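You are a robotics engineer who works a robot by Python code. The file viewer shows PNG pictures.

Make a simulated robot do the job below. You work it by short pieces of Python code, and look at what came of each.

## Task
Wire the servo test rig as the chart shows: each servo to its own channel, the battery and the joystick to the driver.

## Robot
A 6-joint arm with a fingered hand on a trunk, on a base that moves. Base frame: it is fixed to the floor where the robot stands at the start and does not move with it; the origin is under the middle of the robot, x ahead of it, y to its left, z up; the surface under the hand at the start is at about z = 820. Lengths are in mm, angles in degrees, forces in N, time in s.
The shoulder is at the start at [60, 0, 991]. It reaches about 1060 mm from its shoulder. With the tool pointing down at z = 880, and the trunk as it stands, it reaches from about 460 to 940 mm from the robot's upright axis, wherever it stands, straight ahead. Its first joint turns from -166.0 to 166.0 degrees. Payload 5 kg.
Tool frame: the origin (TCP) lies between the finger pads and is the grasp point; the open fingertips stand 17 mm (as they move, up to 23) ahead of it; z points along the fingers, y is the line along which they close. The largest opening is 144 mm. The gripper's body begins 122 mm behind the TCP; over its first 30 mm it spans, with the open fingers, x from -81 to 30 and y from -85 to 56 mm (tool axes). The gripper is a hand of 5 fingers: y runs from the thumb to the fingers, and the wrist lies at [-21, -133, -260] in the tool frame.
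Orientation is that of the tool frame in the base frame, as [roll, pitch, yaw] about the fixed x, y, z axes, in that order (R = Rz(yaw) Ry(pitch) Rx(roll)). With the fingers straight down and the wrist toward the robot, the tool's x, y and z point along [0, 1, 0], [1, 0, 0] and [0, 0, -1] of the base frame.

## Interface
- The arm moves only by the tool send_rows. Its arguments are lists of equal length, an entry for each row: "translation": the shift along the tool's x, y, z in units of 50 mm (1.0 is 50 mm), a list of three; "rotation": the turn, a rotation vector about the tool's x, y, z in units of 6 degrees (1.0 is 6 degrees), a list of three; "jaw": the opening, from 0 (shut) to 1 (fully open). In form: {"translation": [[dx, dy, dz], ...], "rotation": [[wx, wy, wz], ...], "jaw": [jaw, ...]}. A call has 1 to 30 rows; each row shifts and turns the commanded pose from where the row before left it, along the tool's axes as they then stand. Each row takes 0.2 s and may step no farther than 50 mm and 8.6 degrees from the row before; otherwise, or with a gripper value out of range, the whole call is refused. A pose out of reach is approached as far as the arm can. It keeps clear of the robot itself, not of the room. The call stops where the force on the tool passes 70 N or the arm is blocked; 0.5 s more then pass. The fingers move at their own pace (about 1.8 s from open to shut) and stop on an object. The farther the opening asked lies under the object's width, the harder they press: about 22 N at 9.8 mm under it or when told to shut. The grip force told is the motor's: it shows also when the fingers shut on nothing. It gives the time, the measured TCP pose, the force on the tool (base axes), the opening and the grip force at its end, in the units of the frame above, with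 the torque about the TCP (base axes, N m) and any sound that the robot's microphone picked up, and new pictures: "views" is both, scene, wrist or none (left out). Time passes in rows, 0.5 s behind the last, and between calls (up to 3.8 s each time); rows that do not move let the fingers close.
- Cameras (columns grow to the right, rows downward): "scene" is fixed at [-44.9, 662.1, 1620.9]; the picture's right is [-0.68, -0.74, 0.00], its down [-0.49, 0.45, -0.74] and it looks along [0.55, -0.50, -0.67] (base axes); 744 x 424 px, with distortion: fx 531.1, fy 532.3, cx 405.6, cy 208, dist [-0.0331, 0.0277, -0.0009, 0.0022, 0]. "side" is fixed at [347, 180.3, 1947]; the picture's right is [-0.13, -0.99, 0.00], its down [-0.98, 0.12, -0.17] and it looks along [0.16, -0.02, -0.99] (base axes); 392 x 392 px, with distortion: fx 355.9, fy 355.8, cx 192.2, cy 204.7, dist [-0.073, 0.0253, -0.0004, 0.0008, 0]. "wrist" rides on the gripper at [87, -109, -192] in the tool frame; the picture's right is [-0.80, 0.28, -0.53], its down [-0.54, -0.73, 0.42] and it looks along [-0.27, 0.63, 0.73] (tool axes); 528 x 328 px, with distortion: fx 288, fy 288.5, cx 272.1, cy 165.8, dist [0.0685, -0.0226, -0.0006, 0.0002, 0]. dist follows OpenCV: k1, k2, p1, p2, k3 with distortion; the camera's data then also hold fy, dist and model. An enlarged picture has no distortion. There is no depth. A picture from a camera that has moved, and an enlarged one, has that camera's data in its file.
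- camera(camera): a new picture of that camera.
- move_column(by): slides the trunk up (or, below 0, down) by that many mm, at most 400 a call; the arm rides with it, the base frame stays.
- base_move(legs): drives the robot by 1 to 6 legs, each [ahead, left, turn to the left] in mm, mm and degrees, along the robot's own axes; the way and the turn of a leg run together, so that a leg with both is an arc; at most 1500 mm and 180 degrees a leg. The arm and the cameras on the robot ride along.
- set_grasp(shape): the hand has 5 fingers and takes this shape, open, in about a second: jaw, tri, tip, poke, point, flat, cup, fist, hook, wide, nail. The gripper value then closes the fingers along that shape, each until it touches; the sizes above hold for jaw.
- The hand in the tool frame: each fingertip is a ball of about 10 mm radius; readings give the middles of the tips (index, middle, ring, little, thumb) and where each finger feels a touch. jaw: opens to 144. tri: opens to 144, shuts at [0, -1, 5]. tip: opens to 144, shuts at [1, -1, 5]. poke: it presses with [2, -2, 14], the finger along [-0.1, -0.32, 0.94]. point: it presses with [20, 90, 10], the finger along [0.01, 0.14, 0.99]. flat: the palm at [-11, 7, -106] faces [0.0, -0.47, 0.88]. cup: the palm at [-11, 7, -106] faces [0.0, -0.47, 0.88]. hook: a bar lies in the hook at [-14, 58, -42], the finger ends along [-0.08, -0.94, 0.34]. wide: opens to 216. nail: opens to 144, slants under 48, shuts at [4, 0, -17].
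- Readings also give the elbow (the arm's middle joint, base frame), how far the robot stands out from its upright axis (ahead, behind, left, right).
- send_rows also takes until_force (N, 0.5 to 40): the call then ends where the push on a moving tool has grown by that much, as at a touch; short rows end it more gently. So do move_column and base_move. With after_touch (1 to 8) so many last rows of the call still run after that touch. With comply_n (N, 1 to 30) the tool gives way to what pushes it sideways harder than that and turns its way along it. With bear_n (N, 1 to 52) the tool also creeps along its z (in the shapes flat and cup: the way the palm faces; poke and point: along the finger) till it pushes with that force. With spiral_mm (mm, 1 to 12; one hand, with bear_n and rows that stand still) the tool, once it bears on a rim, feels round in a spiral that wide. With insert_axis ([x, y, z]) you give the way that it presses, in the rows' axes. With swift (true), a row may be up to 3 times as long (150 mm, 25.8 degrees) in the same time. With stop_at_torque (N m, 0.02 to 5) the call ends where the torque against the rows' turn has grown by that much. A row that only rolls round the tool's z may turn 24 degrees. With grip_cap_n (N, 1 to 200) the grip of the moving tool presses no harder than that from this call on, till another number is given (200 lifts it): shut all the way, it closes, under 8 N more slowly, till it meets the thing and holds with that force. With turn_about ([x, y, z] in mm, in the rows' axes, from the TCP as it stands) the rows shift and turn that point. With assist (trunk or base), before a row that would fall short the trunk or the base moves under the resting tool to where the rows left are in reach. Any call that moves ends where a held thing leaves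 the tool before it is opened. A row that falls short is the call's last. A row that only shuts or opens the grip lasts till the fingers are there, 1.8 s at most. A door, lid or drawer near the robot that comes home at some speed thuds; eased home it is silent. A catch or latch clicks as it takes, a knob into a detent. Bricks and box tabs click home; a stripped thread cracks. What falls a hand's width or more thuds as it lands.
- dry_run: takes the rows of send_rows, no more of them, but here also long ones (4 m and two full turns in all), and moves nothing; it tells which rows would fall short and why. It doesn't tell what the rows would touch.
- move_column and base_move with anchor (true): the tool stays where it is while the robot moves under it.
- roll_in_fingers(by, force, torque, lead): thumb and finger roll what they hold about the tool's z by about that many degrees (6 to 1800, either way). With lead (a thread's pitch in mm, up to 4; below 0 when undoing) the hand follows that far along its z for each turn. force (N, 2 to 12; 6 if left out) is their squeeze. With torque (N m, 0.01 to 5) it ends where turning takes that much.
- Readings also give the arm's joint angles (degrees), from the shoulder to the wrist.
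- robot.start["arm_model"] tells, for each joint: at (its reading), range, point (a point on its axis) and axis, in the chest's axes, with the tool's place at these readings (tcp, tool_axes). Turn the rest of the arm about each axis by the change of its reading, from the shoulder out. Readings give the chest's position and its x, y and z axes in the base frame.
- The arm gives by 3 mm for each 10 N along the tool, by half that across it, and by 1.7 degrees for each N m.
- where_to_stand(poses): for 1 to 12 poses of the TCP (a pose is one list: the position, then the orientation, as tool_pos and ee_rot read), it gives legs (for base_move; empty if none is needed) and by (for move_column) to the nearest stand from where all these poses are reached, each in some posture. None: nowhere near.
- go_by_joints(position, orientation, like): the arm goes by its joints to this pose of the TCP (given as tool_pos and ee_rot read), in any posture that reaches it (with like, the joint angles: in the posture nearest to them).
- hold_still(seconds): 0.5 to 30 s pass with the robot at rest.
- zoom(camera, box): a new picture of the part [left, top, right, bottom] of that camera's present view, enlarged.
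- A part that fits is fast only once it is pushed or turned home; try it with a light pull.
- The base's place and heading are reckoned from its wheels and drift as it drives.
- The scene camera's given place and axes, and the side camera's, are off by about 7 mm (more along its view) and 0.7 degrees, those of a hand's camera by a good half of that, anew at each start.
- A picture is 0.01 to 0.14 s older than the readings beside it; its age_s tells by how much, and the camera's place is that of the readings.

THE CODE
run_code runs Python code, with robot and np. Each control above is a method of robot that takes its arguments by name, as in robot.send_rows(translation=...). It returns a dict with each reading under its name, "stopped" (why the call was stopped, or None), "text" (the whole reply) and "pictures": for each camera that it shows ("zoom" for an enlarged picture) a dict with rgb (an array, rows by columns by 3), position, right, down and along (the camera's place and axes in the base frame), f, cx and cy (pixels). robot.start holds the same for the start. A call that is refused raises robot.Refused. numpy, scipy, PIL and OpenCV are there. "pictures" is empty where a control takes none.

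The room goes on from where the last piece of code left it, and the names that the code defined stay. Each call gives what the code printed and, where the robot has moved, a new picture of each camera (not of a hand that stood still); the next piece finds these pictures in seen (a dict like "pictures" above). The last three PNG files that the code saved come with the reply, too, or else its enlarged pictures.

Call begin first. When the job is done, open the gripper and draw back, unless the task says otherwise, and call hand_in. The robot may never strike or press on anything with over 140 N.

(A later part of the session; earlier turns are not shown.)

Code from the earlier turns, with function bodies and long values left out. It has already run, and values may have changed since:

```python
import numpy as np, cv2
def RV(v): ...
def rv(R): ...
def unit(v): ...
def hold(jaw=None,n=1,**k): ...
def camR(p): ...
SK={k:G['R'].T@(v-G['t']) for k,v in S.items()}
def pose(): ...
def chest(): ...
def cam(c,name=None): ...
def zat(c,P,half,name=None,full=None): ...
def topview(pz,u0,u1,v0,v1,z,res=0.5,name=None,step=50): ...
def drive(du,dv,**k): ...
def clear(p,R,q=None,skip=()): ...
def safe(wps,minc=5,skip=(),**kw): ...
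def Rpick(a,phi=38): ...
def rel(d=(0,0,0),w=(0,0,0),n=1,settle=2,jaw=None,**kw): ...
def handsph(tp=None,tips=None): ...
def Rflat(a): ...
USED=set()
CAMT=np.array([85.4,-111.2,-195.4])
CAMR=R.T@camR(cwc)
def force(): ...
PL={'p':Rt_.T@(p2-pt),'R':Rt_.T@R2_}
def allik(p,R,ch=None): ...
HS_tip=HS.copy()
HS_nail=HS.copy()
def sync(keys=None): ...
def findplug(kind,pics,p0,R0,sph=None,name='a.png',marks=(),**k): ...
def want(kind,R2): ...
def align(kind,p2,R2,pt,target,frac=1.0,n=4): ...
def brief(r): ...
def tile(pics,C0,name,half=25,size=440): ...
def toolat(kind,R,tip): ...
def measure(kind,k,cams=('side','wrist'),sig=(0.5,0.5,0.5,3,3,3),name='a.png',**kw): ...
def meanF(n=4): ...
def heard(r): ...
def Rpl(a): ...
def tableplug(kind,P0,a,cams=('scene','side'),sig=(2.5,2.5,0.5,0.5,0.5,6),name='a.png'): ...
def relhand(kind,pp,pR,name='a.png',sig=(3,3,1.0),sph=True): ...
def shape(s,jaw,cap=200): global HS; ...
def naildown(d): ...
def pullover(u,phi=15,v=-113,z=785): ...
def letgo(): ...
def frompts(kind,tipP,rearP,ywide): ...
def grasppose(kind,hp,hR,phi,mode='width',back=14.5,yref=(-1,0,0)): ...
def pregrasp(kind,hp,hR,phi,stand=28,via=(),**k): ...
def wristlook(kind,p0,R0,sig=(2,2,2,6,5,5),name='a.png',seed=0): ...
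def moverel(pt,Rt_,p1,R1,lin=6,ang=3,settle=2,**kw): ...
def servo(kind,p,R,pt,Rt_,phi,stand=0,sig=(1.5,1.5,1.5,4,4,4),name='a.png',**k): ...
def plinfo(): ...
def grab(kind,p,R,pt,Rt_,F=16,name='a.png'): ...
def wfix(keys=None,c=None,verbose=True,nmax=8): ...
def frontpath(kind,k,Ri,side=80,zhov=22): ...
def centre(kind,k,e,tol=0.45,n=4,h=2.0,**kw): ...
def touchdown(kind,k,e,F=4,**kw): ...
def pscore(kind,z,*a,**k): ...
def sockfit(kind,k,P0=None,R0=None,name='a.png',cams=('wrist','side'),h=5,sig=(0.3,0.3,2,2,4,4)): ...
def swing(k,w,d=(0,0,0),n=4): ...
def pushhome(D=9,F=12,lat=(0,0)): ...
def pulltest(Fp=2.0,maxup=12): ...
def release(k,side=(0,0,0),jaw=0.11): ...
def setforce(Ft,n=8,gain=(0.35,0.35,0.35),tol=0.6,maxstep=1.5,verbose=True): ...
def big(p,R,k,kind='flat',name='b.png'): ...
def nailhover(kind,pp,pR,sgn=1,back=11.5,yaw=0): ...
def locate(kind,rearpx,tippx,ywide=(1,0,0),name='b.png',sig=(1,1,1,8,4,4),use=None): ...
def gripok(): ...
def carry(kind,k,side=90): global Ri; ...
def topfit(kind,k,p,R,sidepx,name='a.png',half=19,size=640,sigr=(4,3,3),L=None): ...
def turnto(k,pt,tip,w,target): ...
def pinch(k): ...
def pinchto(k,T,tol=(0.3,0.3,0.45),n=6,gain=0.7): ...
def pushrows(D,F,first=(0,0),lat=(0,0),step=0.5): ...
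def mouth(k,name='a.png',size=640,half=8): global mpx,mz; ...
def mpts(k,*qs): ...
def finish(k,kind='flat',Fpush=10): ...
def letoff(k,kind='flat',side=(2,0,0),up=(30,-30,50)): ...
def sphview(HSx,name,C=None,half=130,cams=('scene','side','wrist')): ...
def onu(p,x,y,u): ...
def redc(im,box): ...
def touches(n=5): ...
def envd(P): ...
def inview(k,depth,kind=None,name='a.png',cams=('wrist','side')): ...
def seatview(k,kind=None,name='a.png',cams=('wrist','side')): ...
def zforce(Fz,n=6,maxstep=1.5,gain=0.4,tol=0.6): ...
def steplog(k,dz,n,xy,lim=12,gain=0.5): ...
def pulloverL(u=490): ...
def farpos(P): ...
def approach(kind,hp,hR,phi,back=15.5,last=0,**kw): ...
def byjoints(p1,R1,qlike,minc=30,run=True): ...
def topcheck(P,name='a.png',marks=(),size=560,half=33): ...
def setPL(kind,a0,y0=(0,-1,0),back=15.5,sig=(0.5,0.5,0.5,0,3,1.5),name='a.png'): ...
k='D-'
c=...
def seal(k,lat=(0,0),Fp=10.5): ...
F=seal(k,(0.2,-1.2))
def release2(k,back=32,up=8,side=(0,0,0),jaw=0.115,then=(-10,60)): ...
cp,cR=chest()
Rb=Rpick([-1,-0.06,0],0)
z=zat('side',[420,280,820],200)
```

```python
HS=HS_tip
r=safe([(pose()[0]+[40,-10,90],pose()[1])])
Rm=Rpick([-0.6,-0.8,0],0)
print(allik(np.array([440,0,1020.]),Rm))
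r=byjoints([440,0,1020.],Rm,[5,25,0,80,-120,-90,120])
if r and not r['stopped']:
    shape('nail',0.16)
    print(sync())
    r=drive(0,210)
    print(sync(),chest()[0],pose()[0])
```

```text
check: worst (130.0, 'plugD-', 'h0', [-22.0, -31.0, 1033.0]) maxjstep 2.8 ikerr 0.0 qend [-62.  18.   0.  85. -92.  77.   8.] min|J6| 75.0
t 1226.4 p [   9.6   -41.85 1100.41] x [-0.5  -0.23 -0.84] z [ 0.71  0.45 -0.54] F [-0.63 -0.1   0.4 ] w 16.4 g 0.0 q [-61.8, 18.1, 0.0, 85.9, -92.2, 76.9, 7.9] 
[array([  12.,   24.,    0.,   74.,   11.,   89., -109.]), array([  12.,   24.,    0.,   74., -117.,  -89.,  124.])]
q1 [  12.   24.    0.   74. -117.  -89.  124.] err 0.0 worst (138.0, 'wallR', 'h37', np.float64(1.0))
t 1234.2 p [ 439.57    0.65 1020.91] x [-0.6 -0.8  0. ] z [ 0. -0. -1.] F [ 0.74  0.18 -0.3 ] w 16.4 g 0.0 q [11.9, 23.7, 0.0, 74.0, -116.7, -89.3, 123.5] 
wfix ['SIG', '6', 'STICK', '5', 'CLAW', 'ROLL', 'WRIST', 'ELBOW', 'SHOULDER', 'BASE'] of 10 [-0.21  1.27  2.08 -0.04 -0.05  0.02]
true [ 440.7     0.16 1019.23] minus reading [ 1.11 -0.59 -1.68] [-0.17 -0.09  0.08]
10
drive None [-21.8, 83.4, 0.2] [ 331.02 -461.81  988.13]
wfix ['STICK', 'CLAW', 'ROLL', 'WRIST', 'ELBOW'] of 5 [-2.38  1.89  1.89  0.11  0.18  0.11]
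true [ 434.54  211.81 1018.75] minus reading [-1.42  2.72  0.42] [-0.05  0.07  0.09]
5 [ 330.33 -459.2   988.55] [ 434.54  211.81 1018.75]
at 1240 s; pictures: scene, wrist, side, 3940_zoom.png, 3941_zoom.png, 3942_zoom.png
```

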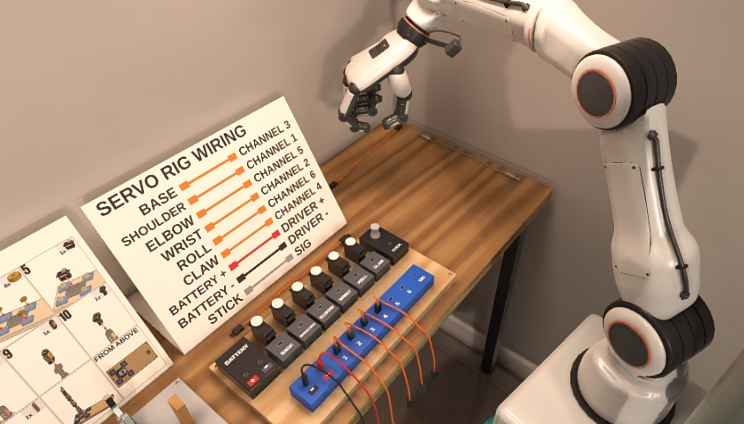

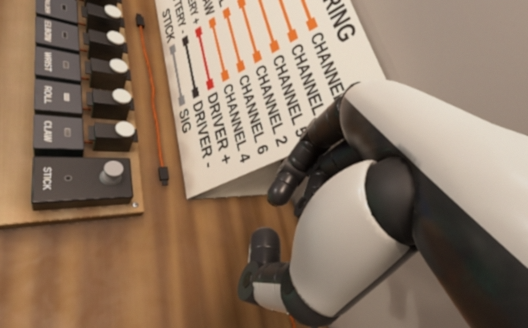

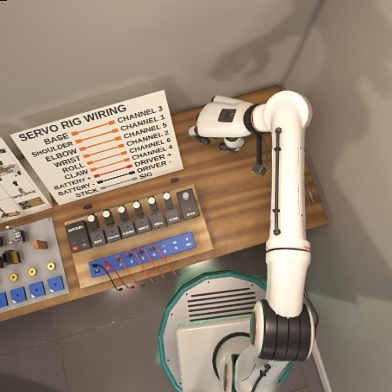

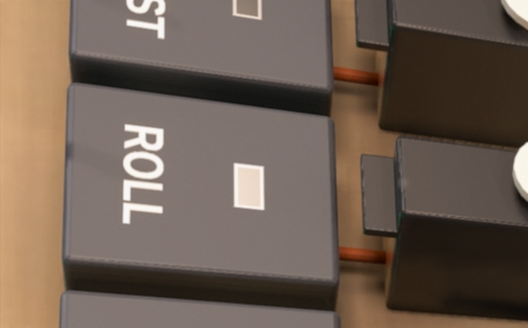

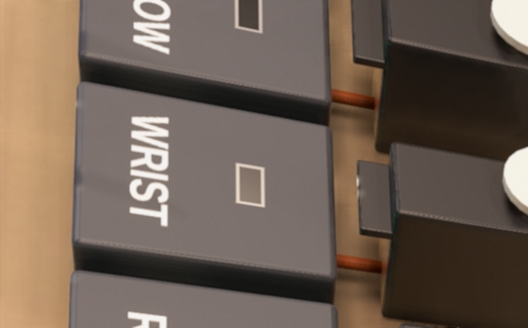

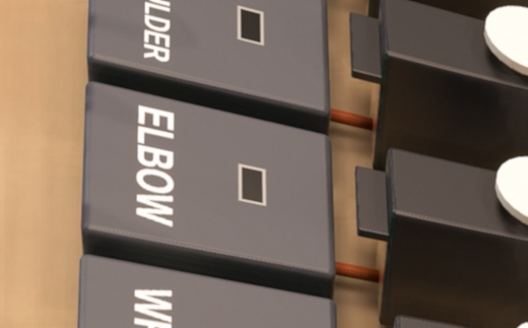

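```python
pp=np.array([408.0,337.2,822.8]);pR=Rflat([-1,-0.1,0])
Rn=RV([0,0,6])@Rpick(pR[:,0],0)
r=safe([([430,290,900],RV([0,0,8])@Rn)],lin=15)
d=nailhover('flat',pp,pR,back=11,yaw=6)
zat('scene',pp+[10,0,20],90,'c.png')
```

```text
check: worst (43.0, 'chart', 'h5', [431.0, 277.0, 920.0]) maxjstep 7.8 ikerr 0.0 qend [   6.   28.    0.   85. -136.  -47.  137.] min|J6| 47.0
t 1242.1 p [430.62 288.52 899.95] x [-0.94 -0.34  0.  ] z [ 0.   -0.01 -1.  ] F [ 0.62 -0.51  1.7 ] w 22.7 g 0.1 q [5.9, 27.7, 0.0, 84.8, -135.6, -47.3, 137.5] 
check: worst (7.8, 'table', 'h10', [422.0, 340.0, 824.0]) maxjstep 4.0 ikerr 0.0 qend [   3.   38.    0.   81. -142.  -35.  144.] min|J6| 35.0
t 1244.0 p [423.73 342.11 822.75] x [-0.98 -0.2  -0.  ] z [ 0.  0. -1.] F [0.67 0.39 0.2 ] w 22.7 g 0.1 q [2.5, 37.7, 0.0, 80.5, -142.5, -34.7, 144.5] 
plug [408.6  335.42 822.8 ] d [ 0.6  -1.78 -0.  ] hand off [0. 0. 0.] score 0.35 axis [-0.99 -0.1  -0.  ] wide [ 0.1  -0.99 -0.  ]
true tool [423.01 343.64 822.31] minus reading [-0.72  1.52 -0.44]
to go [-0.63 -4.11 -7.51]
at 1244 s; pictures: scene, wrist, side, a.png, c.png
```

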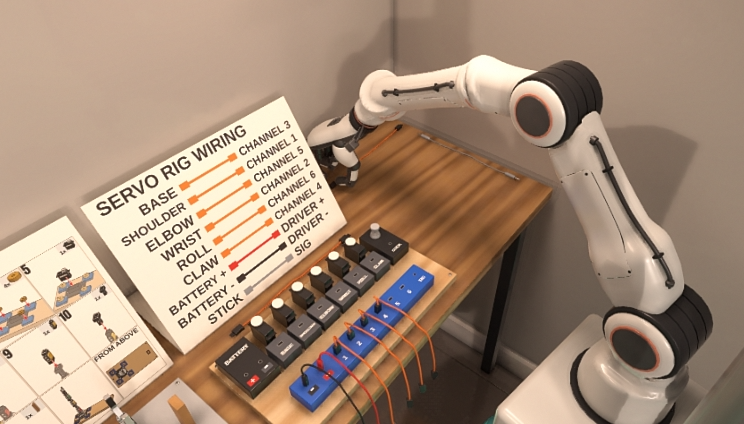

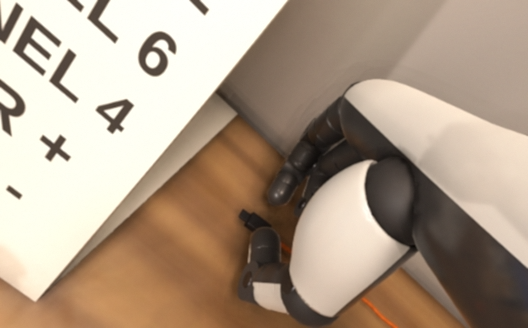

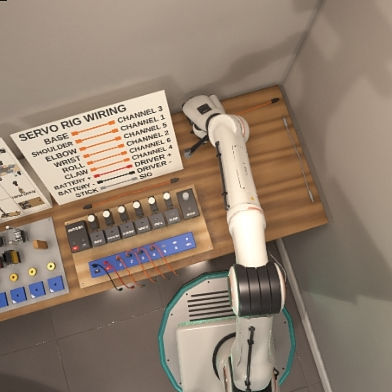

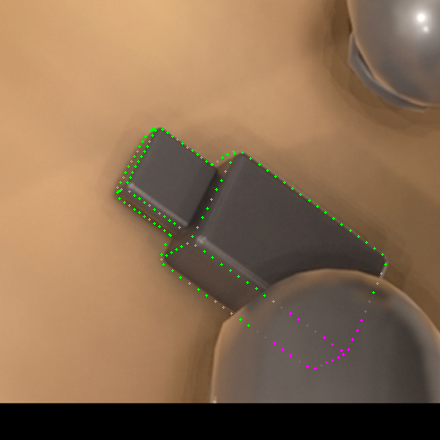

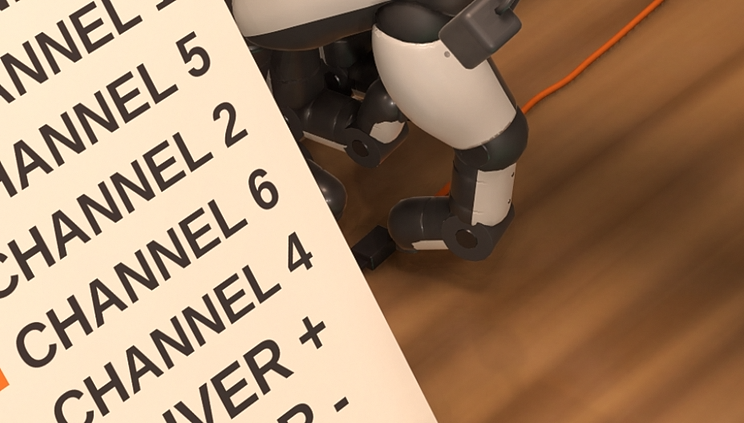

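```python
r=naildown(d)
if gripok():
    Rp=lambda a,b:Rpick([a,b,0],0)
    r=safe([([425,270,829],Rp(-0.9,-0.42)),([442,205,829],Rp(-0.75,-0.65)),([465,160,829],Rp(-0.55,-0.83))],lin=12,ang=4)
    if r and not r['stopped'] and gripok():
        r=drive(0,-210);print(gripok(),force());print(sync(),chest()[0])
        zat('wrist',pose()[0]+[0,-5,10],35,'b.png');zat('side',[520,60,820],170,'a.png');cam('scene','c.png')
```

```text
z 812.8 p [421.99 336.02] F [-0.81 -0.57 -0.1 ] w 23.7 g 0.0 touch [[9.0, 15.9, -5.9], None, None, None, None] | stopped in row 12: the force on the tool changed by as much as was asked; the commanded pose now lies on the row's line, as far along as the tool got | []
z 812.4 p [422.01 336.12] F [0.61 0.61 2.5 ] w 7.1 g 5.0 touch [[5.6, 4.8, -12.7], None, None, None, [3.2, -7.0, -13.0]] | None | ['mean force: [-0.19, -0.23, 3.03]']
z 825.3 p [420.82 335.71] F [-0.66 -0.29 -0.6 ] w 5.9 g 5.1 touch [[-1.5, 4.8, -8.5], None, None, None, [-2.1, -7.4, -7.3]] | None | ['mean force: [-0.09, 0.38, -0.14]']
check: worst (10.4, 'table', 'h10', [422.0, 314.0, 827.0]) maxjstep 9.4 ikerr 0.0 qend [  17.   28.    0.   96. -117.  -70.   93.] min|J6| 36.0
t 1256.5 p [467.18 161.18 829.55] x [-0.55 -0.84 -0.01] z [-0.    0.01 -1.  ] F [ 0.08  1.1  -0.3 ] w 5.7 g 4.7 q [16.9, 27.6, 0.0, 96.0, -116.5, -70.0, 91.9] 
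drive None [-240.6, 47.8, 0.3] [ 328.71 -676.55  987.75]
True [-0.66  0.31 -0.6 ]
wfix ['SIG', '6', 'CLAW', 'ROLL'] of 4 [-0.72 -3.26  2.39 -0.08 -0.15 -0.17]
true [465.17 -56.98 828.38] minus reading [ 0.07 -1.71  0.62] [-0.12 -0.21 -0.06]
4 [ 328.34 -678.16  988.38]
at 1258 s; pictures: scene, wrist, side, b.png, a.png, c.png
```

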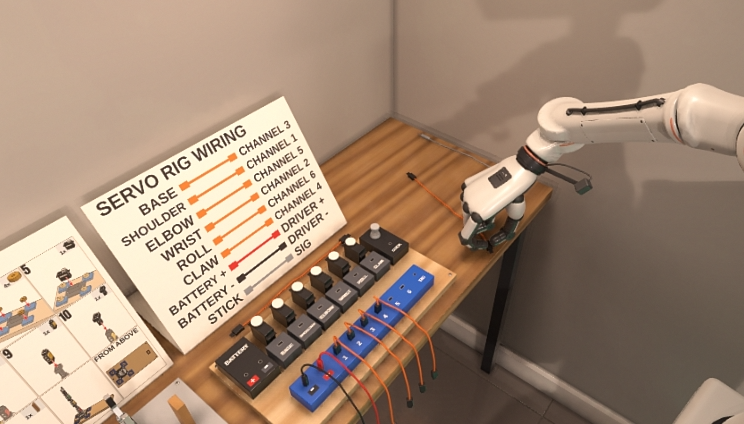

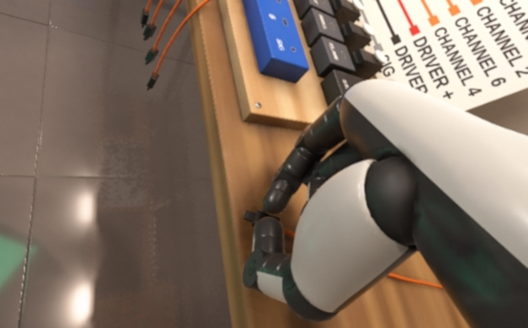

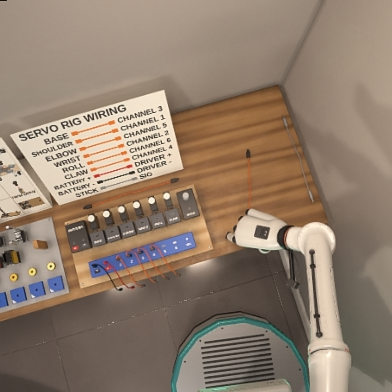

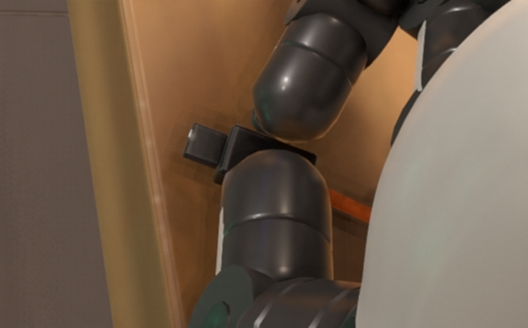

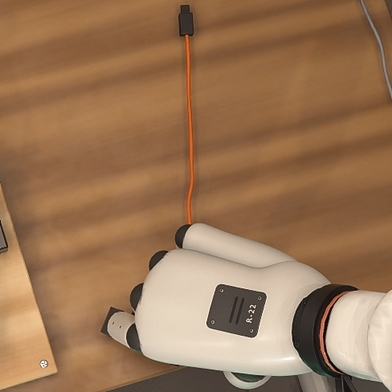

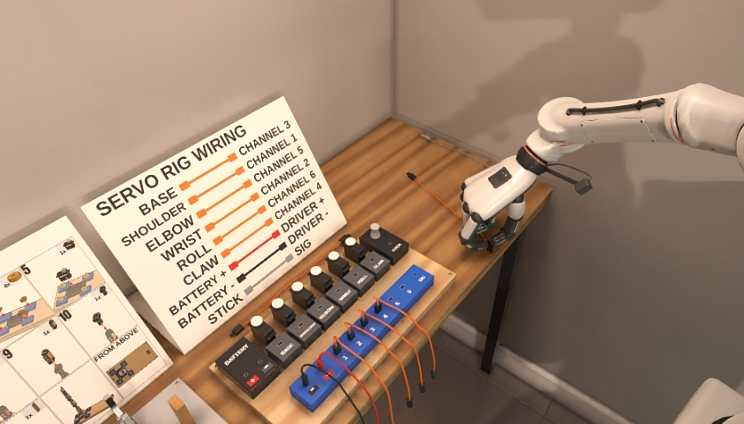

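```python
r=pullover(475)
if r and not r['stopped']:
    letgo()
    C0=np.array([472,-118,776.]);pics=[zat(c,C0,35) for c in('scene','side','wrist')]
    pxf=tile(pics,C0,'a.png',half=30)
```

```text
check: worst (12.5, 'table', 'h10', [475.0, -80.0, 828.0]) maxjstep 10.2 ikerr 0.0 qend [ 36.  34.   0. 130. -59. -92. -38.] min|J6| 70.0
t 1264.5 p [ 474.51 -104.91  787.18] x [-0.   -0.26 -0.97] z [-0.    0.97 -0.26] F [ 0.69  0.49 -0.2 ] w 5.9 g 5.0 q [35.6, 34.2, 0.0, 130.0, -59.5, -91.3, -37.5]
at 1273 s; pictures: scene, wrist, side, a.png
```

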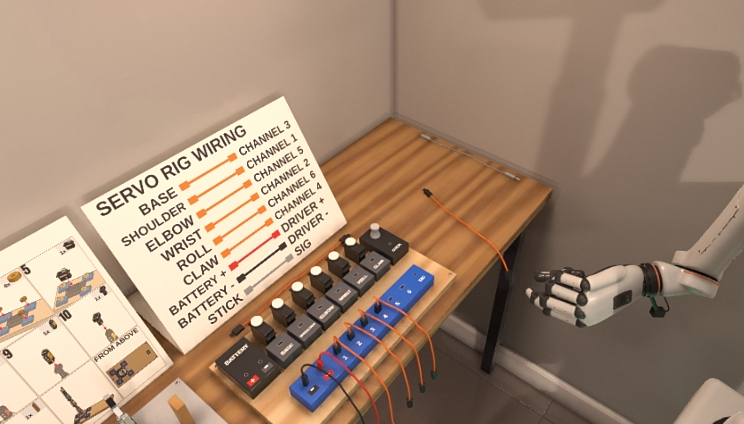

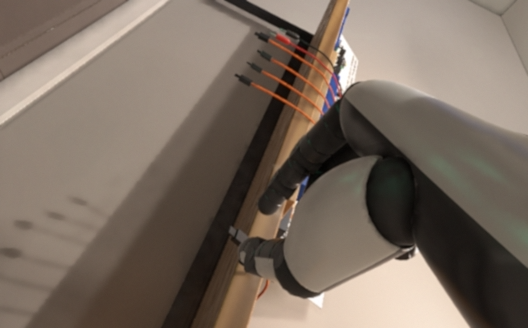

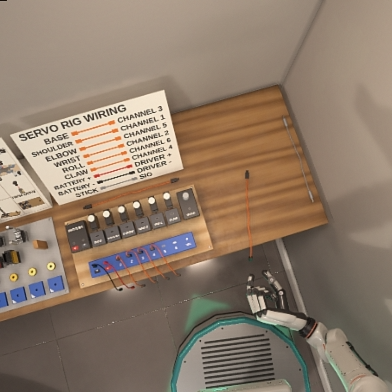

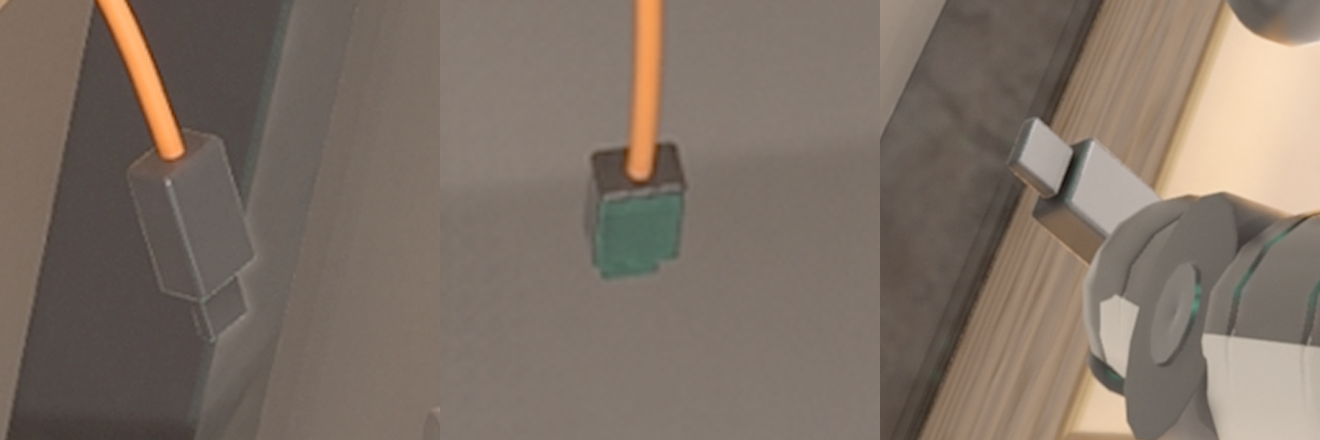

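```python
def crosslook(kind,hp,hR,wdepth=0.25,name='a.png',sig=2.0):
    """where the hand really is against the plug: wrist picture across the line of sight, readings along it"""
    c=cam('wrist');Rt_=camR(c)@CAMR.T;pt=c['position']-Rt_@CAMT;pr=pose()[0]
    sh=(pr-pt)*0.5;z=zat('wrist',hp-sh,22,full=c);z=dict(z,position=z['position']+sh);pt=pt+sh
    p,R=findplug(kind,[z],hp,hR,handsph((pt,Rt_)),sig=(sig,sig,sig,0.7,0.7,0.7),pol=False,name=name,pivot=-8,N=900)
    vd=unit(hp-z['position']);d=p-hp;d=d-vd*(d@vd)*(1-wdepth)
    return pt-d,Rt_
def approach2(kind,hp,hR,phi,back=15.5,last=0.0,via=(),stand=28,**kw):
    pg,Rg_=pregrasp(kind,hp,hR,phi,back=back,via=via,stand=stand,**kw);pg=pg+Rg_@np.array([0,-1.2,0])
    if np.linalg.norm(pose()[0]-(pg-stand*Rg_[:,2]))>8: raise Exception('not at pregrasp')
    for st in (12,last,last):
        pt,Rt_=crosslook(kind,hp,hR,name='c.png');e=Rt_.T@(pg-st*Rg_[:,2]-pt);print('   to go',e)
        if st==last and np.linalg.norm(e)<0.9: break
        moverel(pt,Rt_,pg-st*Rg_[:,2],Rg_)
    pt,Rt_=crosslook(kind,hp,hR,name='c.png');print('== residual',Rt_.T@(pg-pt),rv(Rt_.T@Rg_))
    topcheck(hp-back*hR[:,0],marks=[hp-(20 if kind=='flat' else 26.5)*hR[:,0]]);return pt,Rt_
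hp,hR=locate('flat',[(173,156),(638,176)],[(226,325),(630,272)])
pt,Rt_=approach2('flat',hp,hR,35)
```

```text
(array([ 469.21, -110.92,  786.68]), [0.31, 0.31]) (array([ 467.86, -123.82,  762.02]), [0.24, 0.24]) 27.865489325749785
plug [ 468.21 -119.62  769.01] d [-0.03  0.59  0.09] hand off [-0.38 -0.78  0.41] score 0.3 axis [-0.08 -0.48 -0.87] wide [ 0.98 -0.18  0.01]
grasp clearance [(21.1, 'table', 'h21'), (71.8, 'board', 'h21')]
check: worst (30.8, 'table', 'h0', [466.0, -125.0, 812.0]) maxjstep 11.3 ikerr 0.0 qend [  23.   15.    0.  120. -106.  -63.   38.] min|J6| 63.0
t 1275.6 p [ 468.18 -124.94  813.98] x [-0.15 -0.89 -0.43] z [ 0.09  0.42 -0.9 ] F [ 0.13  0.79 -0.6 ] w 22.4 g 0.1 q [22.8, 15.0, 0.0, 119.5, -106.4, -63.8, 38.3] 
plug [ 468.4  -117.9   767.09] d [ 0.19  1.72 -1.91] hand off [0. 0. 0.] score 0.53 axis [-0.07 -0.48 -0.87] wide [ 0.98 -0.19  0.03]
   to go [ 1.28  0.44 16.9 ]
plug [ 468.65 -117.91  768.  ] d [ 0.44  1.71 -1.01] hand off [0. 0. 0.] score 0.52 axis [-0.07 -0.48 -0.87] wide [ 0.98 -0.19  0.03]
   to go [ 0.05 -1.31 12.86]
plug [ 469.42 -118.54  768.37] d [ 1.21  1.08 -0.64] hand off [0. 0. 0.] score 0.57 axis [-0.07 -0.49 -0.87] wide [ 0.98 -0.19  0.03]
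   to go [ 0.25 -0.18 -0.84]
plug [ 469.38 -118.44  768.26] d [ 1.17  1.18 -0.75] hand off [0. 0. 0.] score 0.57 axis [-0.07 -0.5  -0.86] wide [ 0.98 -0.19  0.03]
== residual [ 0.24 -0.18 -0.8 ] [ 0.05 -0.02  0.15]
target in tool (reading) [1.34 1.15 4.39]
at 1278 s; pictures: scene, wrist, side, b.png, c.png, a.png
```

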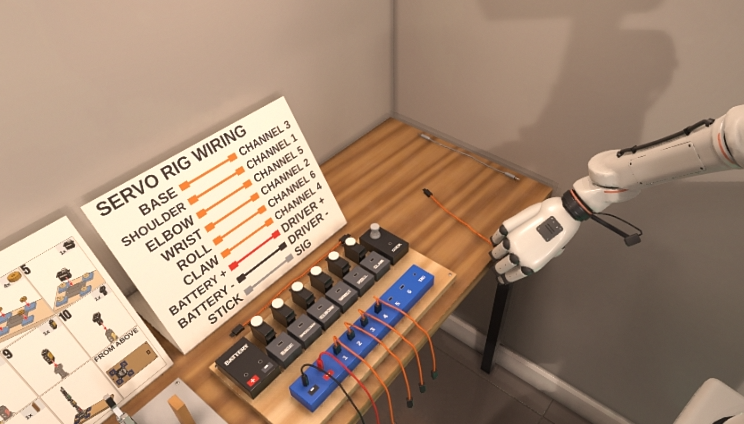

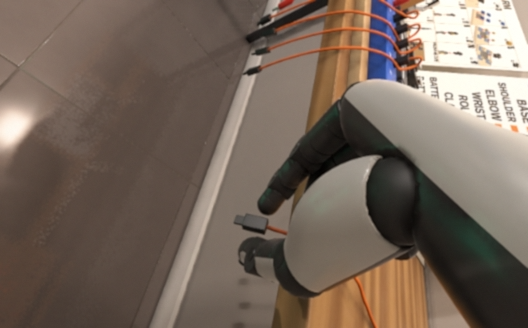

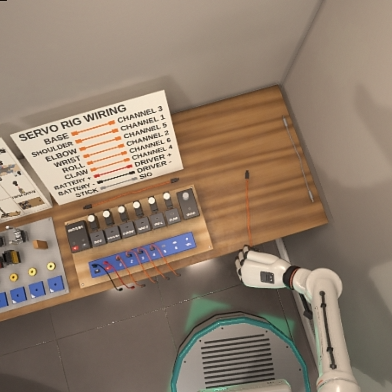

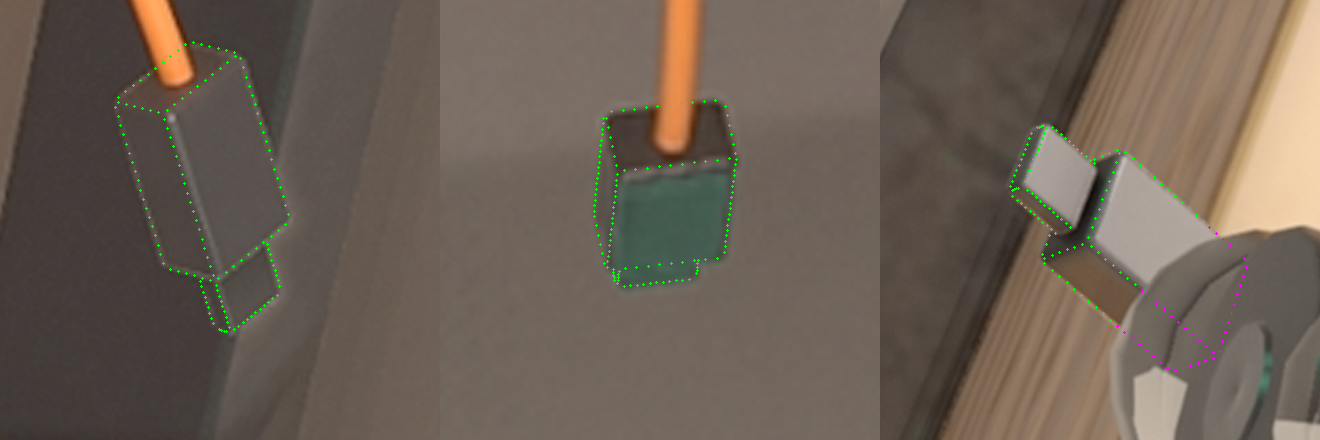

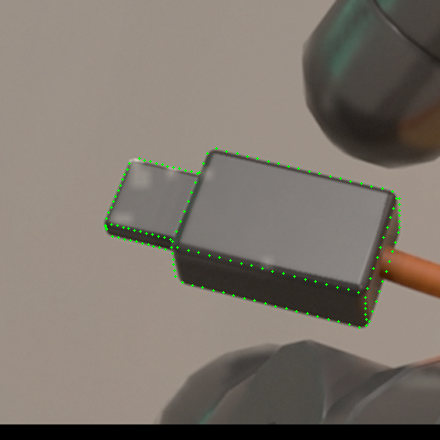

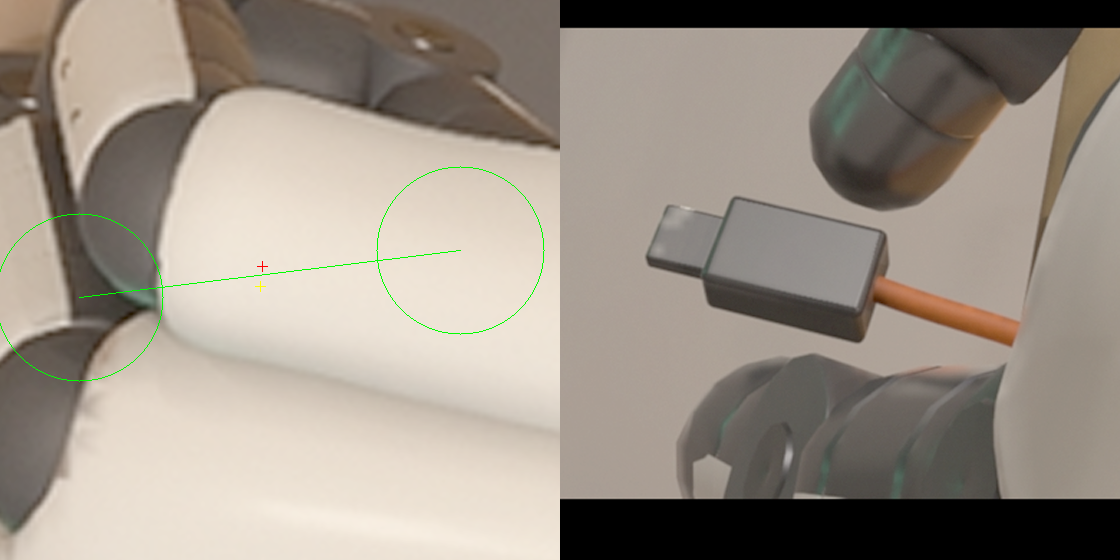

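```python
rel(pose()[1]@np.array([0.3,0,-0.9]))
a0=pose()[1].T@hR[:,0]
r=hold(0.0,n=4,grip_cap_n=5);r=hold(0.0,n=3,grip_cap_n=16);A=touches(3)
setPL('flat',a0+[0,-0.09,0],y0=(-0.06,-1,-0.08),back=15,sig=(0.5,0.5,0.5,2,1.5,2),name='b.png')
if gripok() and abs(PL['R'][1,0])<0.3:
    k='5';kind='flat';carry('flat',k)
    p,R,pt,e=measure('flat',k,cams=('wrist',),sig=(0.3,0.3,0.3,1,1,1),name=None)
    align('flat',p,R,pt,SK[k]+[0,0,8])
    p,R,pt,e=measure('flat',k,cams=('wrist',),sig=(0.3,0.3,0.3,1,1,1),wfloat=(0.05,0.05,0.05),name=None);big(p,R,k,name='a.png')
```

```text
touch idx [1.33 6.9  4.7 ] thumb [-0.1  -5.23  4.27] centres [ 1.1 14.1  4.6] [ -0.3 -14.2   2.6] mid [0.62 0.83 4.48]
plug [ 469.09 -118.14  768.61] d [ 0.09  0.08 -0.74] hand off [0. 0. 0.] score 0.51 axis [ 0.01 -0.49 -0.87] wide [ 0.96 -0.23  0.14]
in tool [13.68 -1.01 13.37] axis [ 0.81 -0.09  0.58] phi 35.4 wide [-0.01 -0.99 -0.14] pinch in plug [-15.48   1.5   -0.34]
Ri off [-1.69  4.88  6.2 ]
check: worst (20.7, 'table', 'h0', [469.0, -115.0, 809.0]) maxjstep 5.0 ikerr 0.0 qend [  30.    1.    0.  103.  -82. -103.   47.] min|J6| 64.0
t 1286.8 p [ 457.81  -93.87 1128.98] x [-0.01 -0.58 -0.82] z [-0.13  0.81 -0.57] F [-0.23 -0.16  0.3 ] w 9.2 g 15.6 q [30.7, -0.5, 0.0, 104.2, -81.4, -102.1, 45.8] 
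check: worst (94.6, 'wallR', 'h37', [436.0, -99.0, 1126.0]) maxjstep 4.6 ikerr 0.0 qend [ 14.  -4.   0. 138. -77. -74.   8.] min|J6| 74.0
t 1294.0 p [ 306.87 -130.61  924.48] x [-0.   -0.59 -0.81] z [-0.14  0.8  -0.58] F [-0.76 -0.28  0.  ] w 9.2 g 15.6 q [14.5, -3.4, 0.0, 138.4, -77.4, -73.7, 8.0] 
check: worst (29.6, 'plug4', 'h0', [227.0, -3.0, 916.0]) maxjstep 2.8 ikerr 0.0 qend [ -2.  12.   0. 121. -71. -60.   6.] min|J6| 60.0
t 1299.0 p [228.92   0.33 918.68] x [-0.01 -0.58 -0.81] z [-0.14  0.8  -0.58] F [0.28 1.07 0.6 ] w 9.1 g 15.8 q [-1.7, 12.2, 0.0, 120.7, -71.9, -59.9, 6.4] 
wfix ['SIG', '6', '5', 'CLAW', 'ROLL', 'WRIST', 'B-'] of 11 [-0.37 -2.25  0.2   0.02 -0.   -0.15]
true [227.7    0.36 919.1 ] minus reading [-1.22  0.03  0.42] [-0.1  -0.12 -0.16]
plug [226.62   3.16 899.81] d [-0.17 -0.05 -0.38] hand off [ 0.01 -0.01  0.02] score 0.37 axis [ 0.01 -0.   -1.  ] wide [1.   0.02 0.01]
in tool [14.03 -0.87 13.59] axis [ 0.81 -0.1   0.57] phi 35.3 wide [-0.02 -0.99 -0.13] w 9.1 g 15.8
== tip [12.18  3.11 29.58] skew [ 0.19  0.6  -0.91]
align d [-11.94  -3.21 -21.6 ] w [ 0.19  0.6  -0.91]
wfix ['SIG', '6', '5', 'ROLL'] of 8 [-0.49 -1.7   0.57 -0.04 -0.25 -0.11]
true [214.54  -3.24 897.04] minus reading [-0.22  0.42  0.57] [-0.19 -0.31 -0.13]
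plug [213.18  -0.49 877.17] d [-0.09 -0.14 -0.57] hand off [ 0.03 -0.01 -0.03] score 0.25 axis [ 0.   -0.01 -1.  ] wide [ 1.   -0.02  0.  ]
in tool [14.55 -0.79 13.82] axis [ 0.82 -0.1   0.57] phi 34.6 wide [-0.02 -0.99 -0.14] w 9.1 g 16.1
== tip [-1.31 -0.61  6.95] skew [0.63 0.24 0.95]
at 1314 s; pictures: scene, wrist, side, b.png, a.png
```

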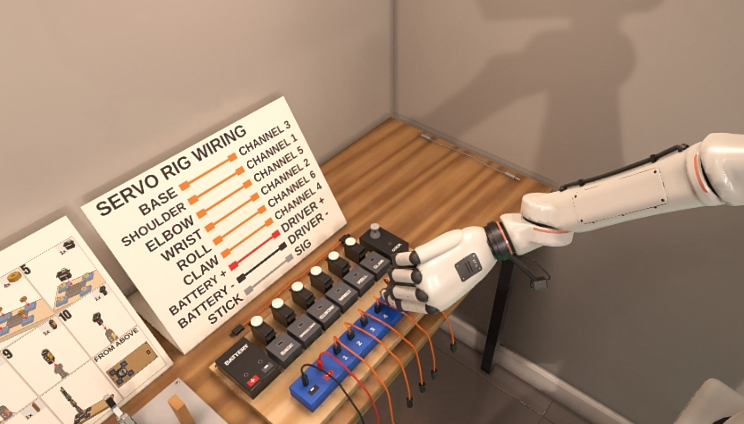

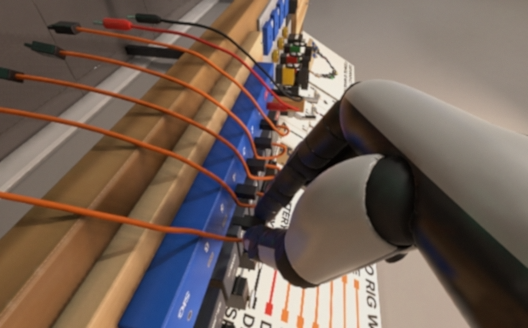

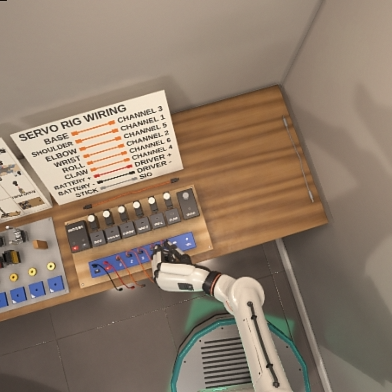

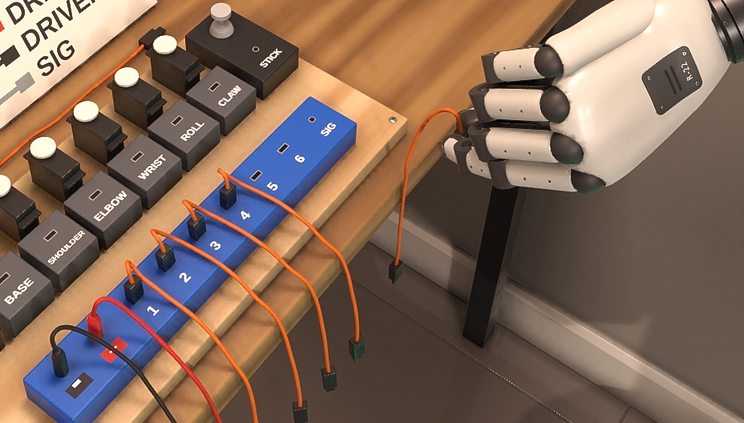

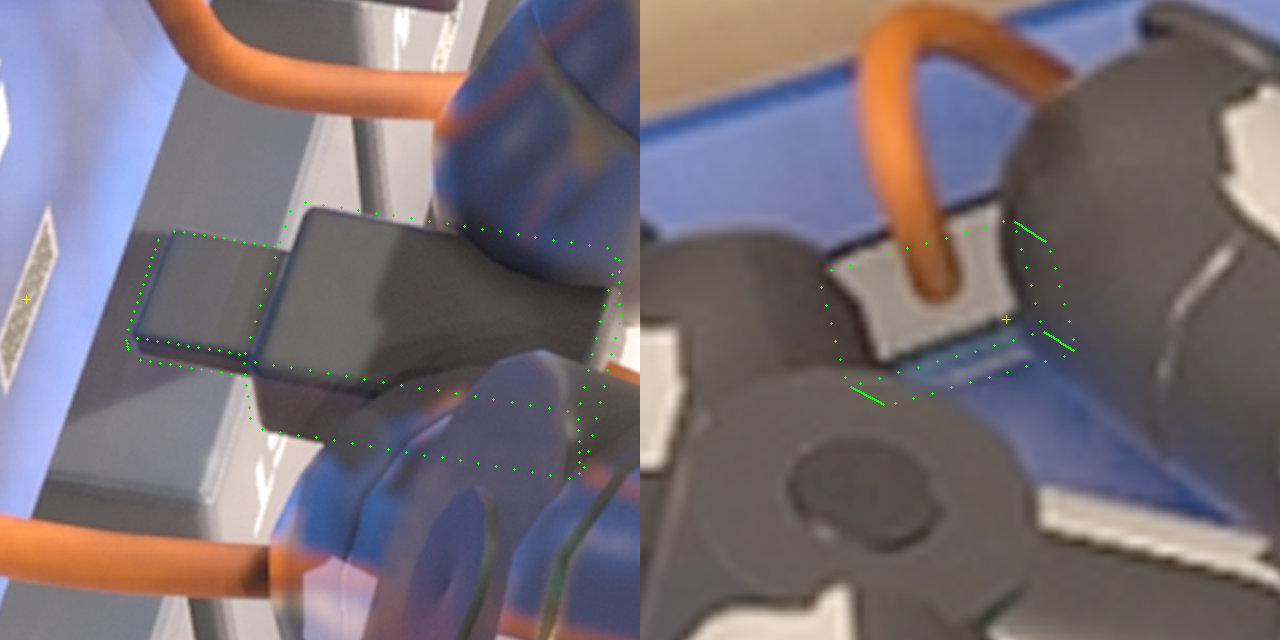

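```python
p,R,pt,e=topfit('flat',k,p,R,(932,281),sigr=(1,1.2,1.2),name='b.png')
w=rv(want('flat',R))*[0.7,0.7,0]+[0,0,-4.0];print(w)
c0=pinch(k);off=RV(w)@(c0-e);print('pinch over tip',off)
turnto(k,pt,SK[k]+e,w,[0,0,4])
pinchto(k,off+[-0.3,0,1.0],n=4,tol=(0.4,0.4,0.6))
inview(k,-1.0)
```

```text
top [-1.47  0.65 34.63] [0.5, 0.5] shift [-0.04  0.96 -0.12]
plug [213.04  -0.27 876.75] d [-0.12 -0.4  -0.31] hand off [0. 0. 0.] score 0.26 axis [-0.   -0.05 -1.  ] wide [ 1.   -0.03 -0.  ]
in tool [14.8  -0.74 14.26] axis [ 0.84 -0.09  0.54] phi 32.6 wide [-0.01 -0.99 -0.15] pinch in plug [-16.86   2.07   0.49]
== tip [-1.5  -0.68  6.53] skew [ 2.75 -0.08  1.92]
[ 1.92 -0.06 -4.  ]
pinch over tip [ 2.09 -0.35 24.66]
pinchto [[2.51, 0.71, 28.1], [2.42, -0.76, 27.17], [2.19, -0.84, 25.77], [1.77, 0.2, 25.95]]
pinch rel socket [ 1.73  0.15 25.83] n 3
at 1318 s; pictures: scene, wrist, side, b.png, a.png
```

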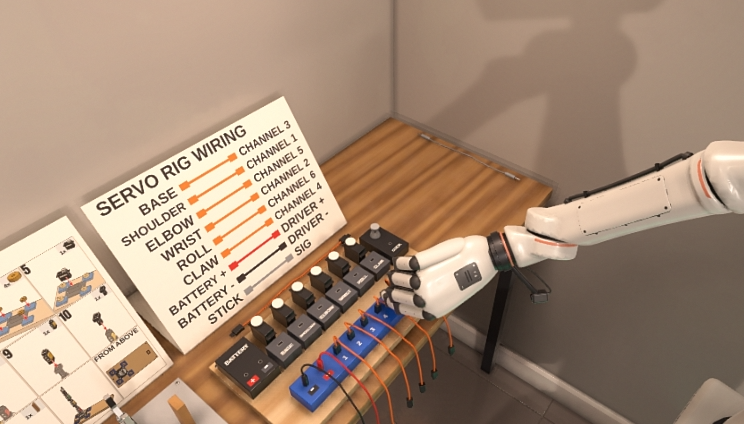

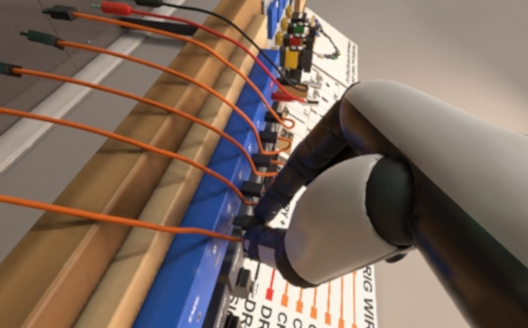

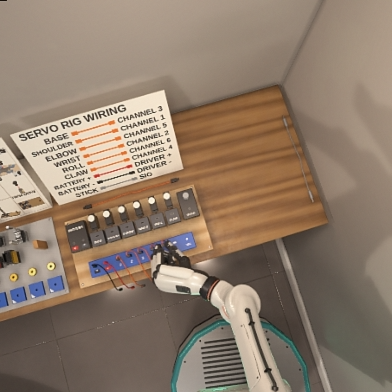

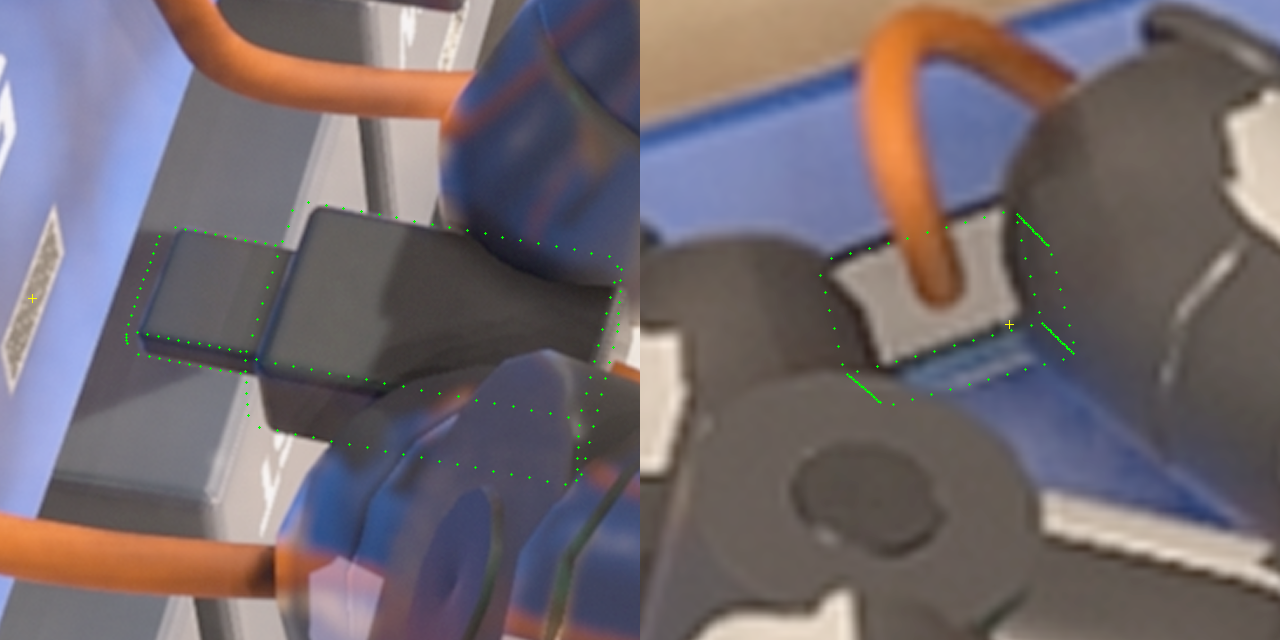

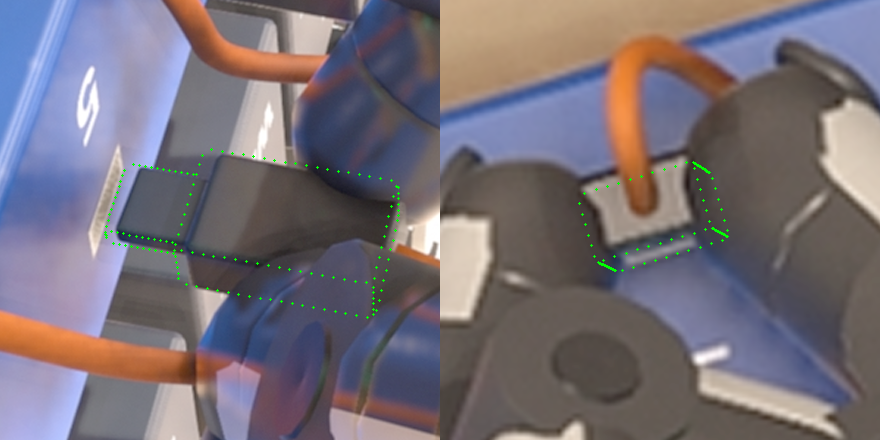

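```python
rel([0,-0.7,-1.8],n=3);inview(k,-0.6,name='b.png')
h,F=pushrows(6,7);inview(k,2.5,name='a.png');mouth(k,'c.png')
```

```text
pinch rel socket [ 1.62 -0.59 24.73] n 3
push  [] [ 0.16 -1.31  6.43]
pinch rel socket [ 0.84 -0.34 21.19] n 2
at 1322 s; pictures: scene, wrist, side, b.png, a.png, c.png
```

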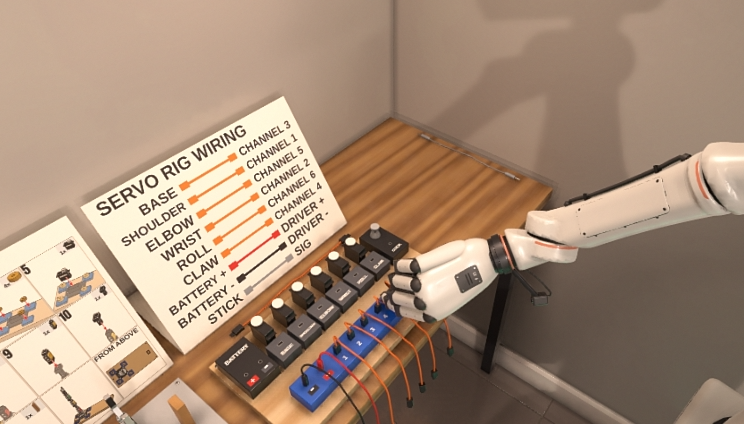

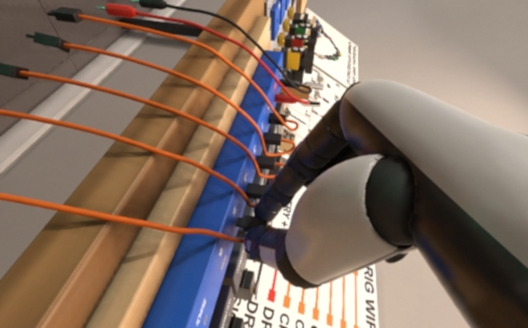

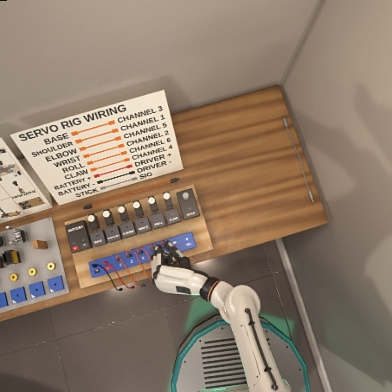

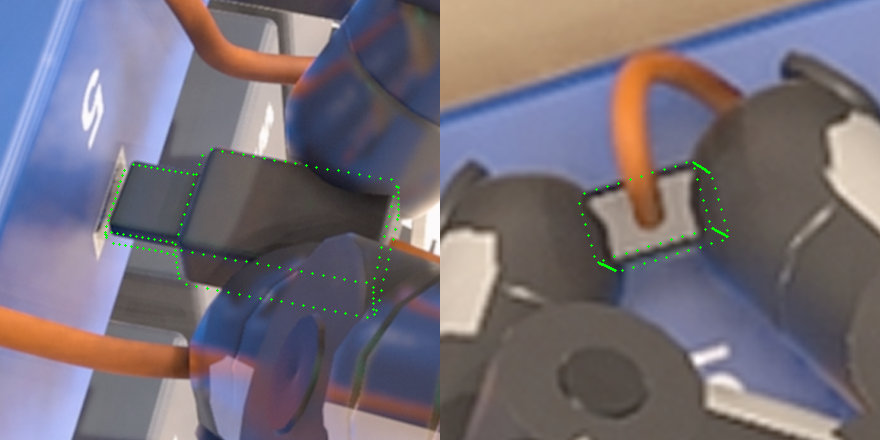

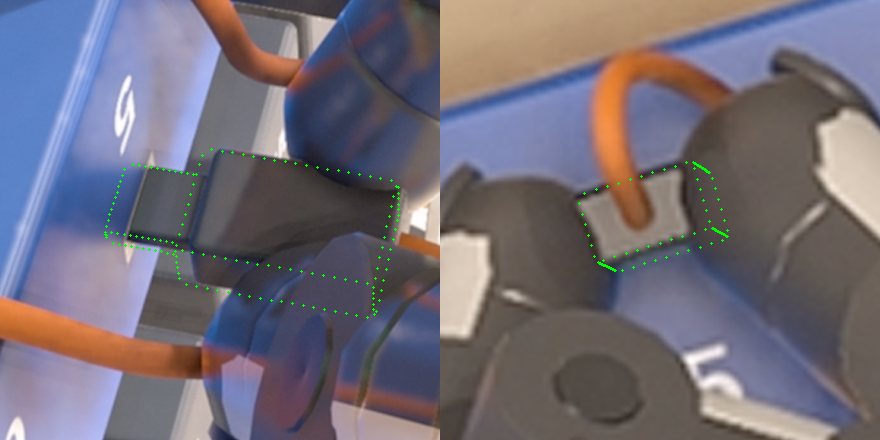

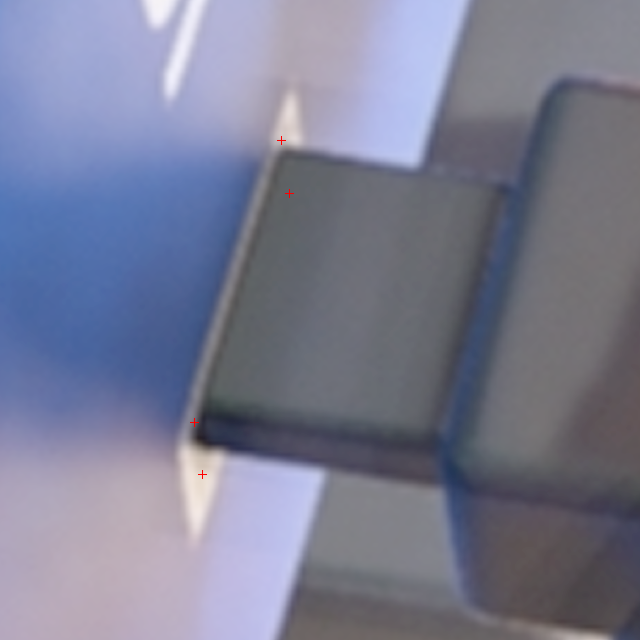

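```python
r=rel([1.0,0,-0.4],n=3);print(meanF(),heard(r))
h,F=pushrows(2.5,5,lat=(0.3,0));inview(k,3,name='a.png');mouth(k,'c.png')
```

```text
[-0.27 -0.44  5.46] []
push  [] [-0.58 -0.57  7.54]
pinch rel socket [ 0.52 -0.11 18.58] n 2
at 1327 s; pictures: scene, wrist, side, a.png, c.png
```

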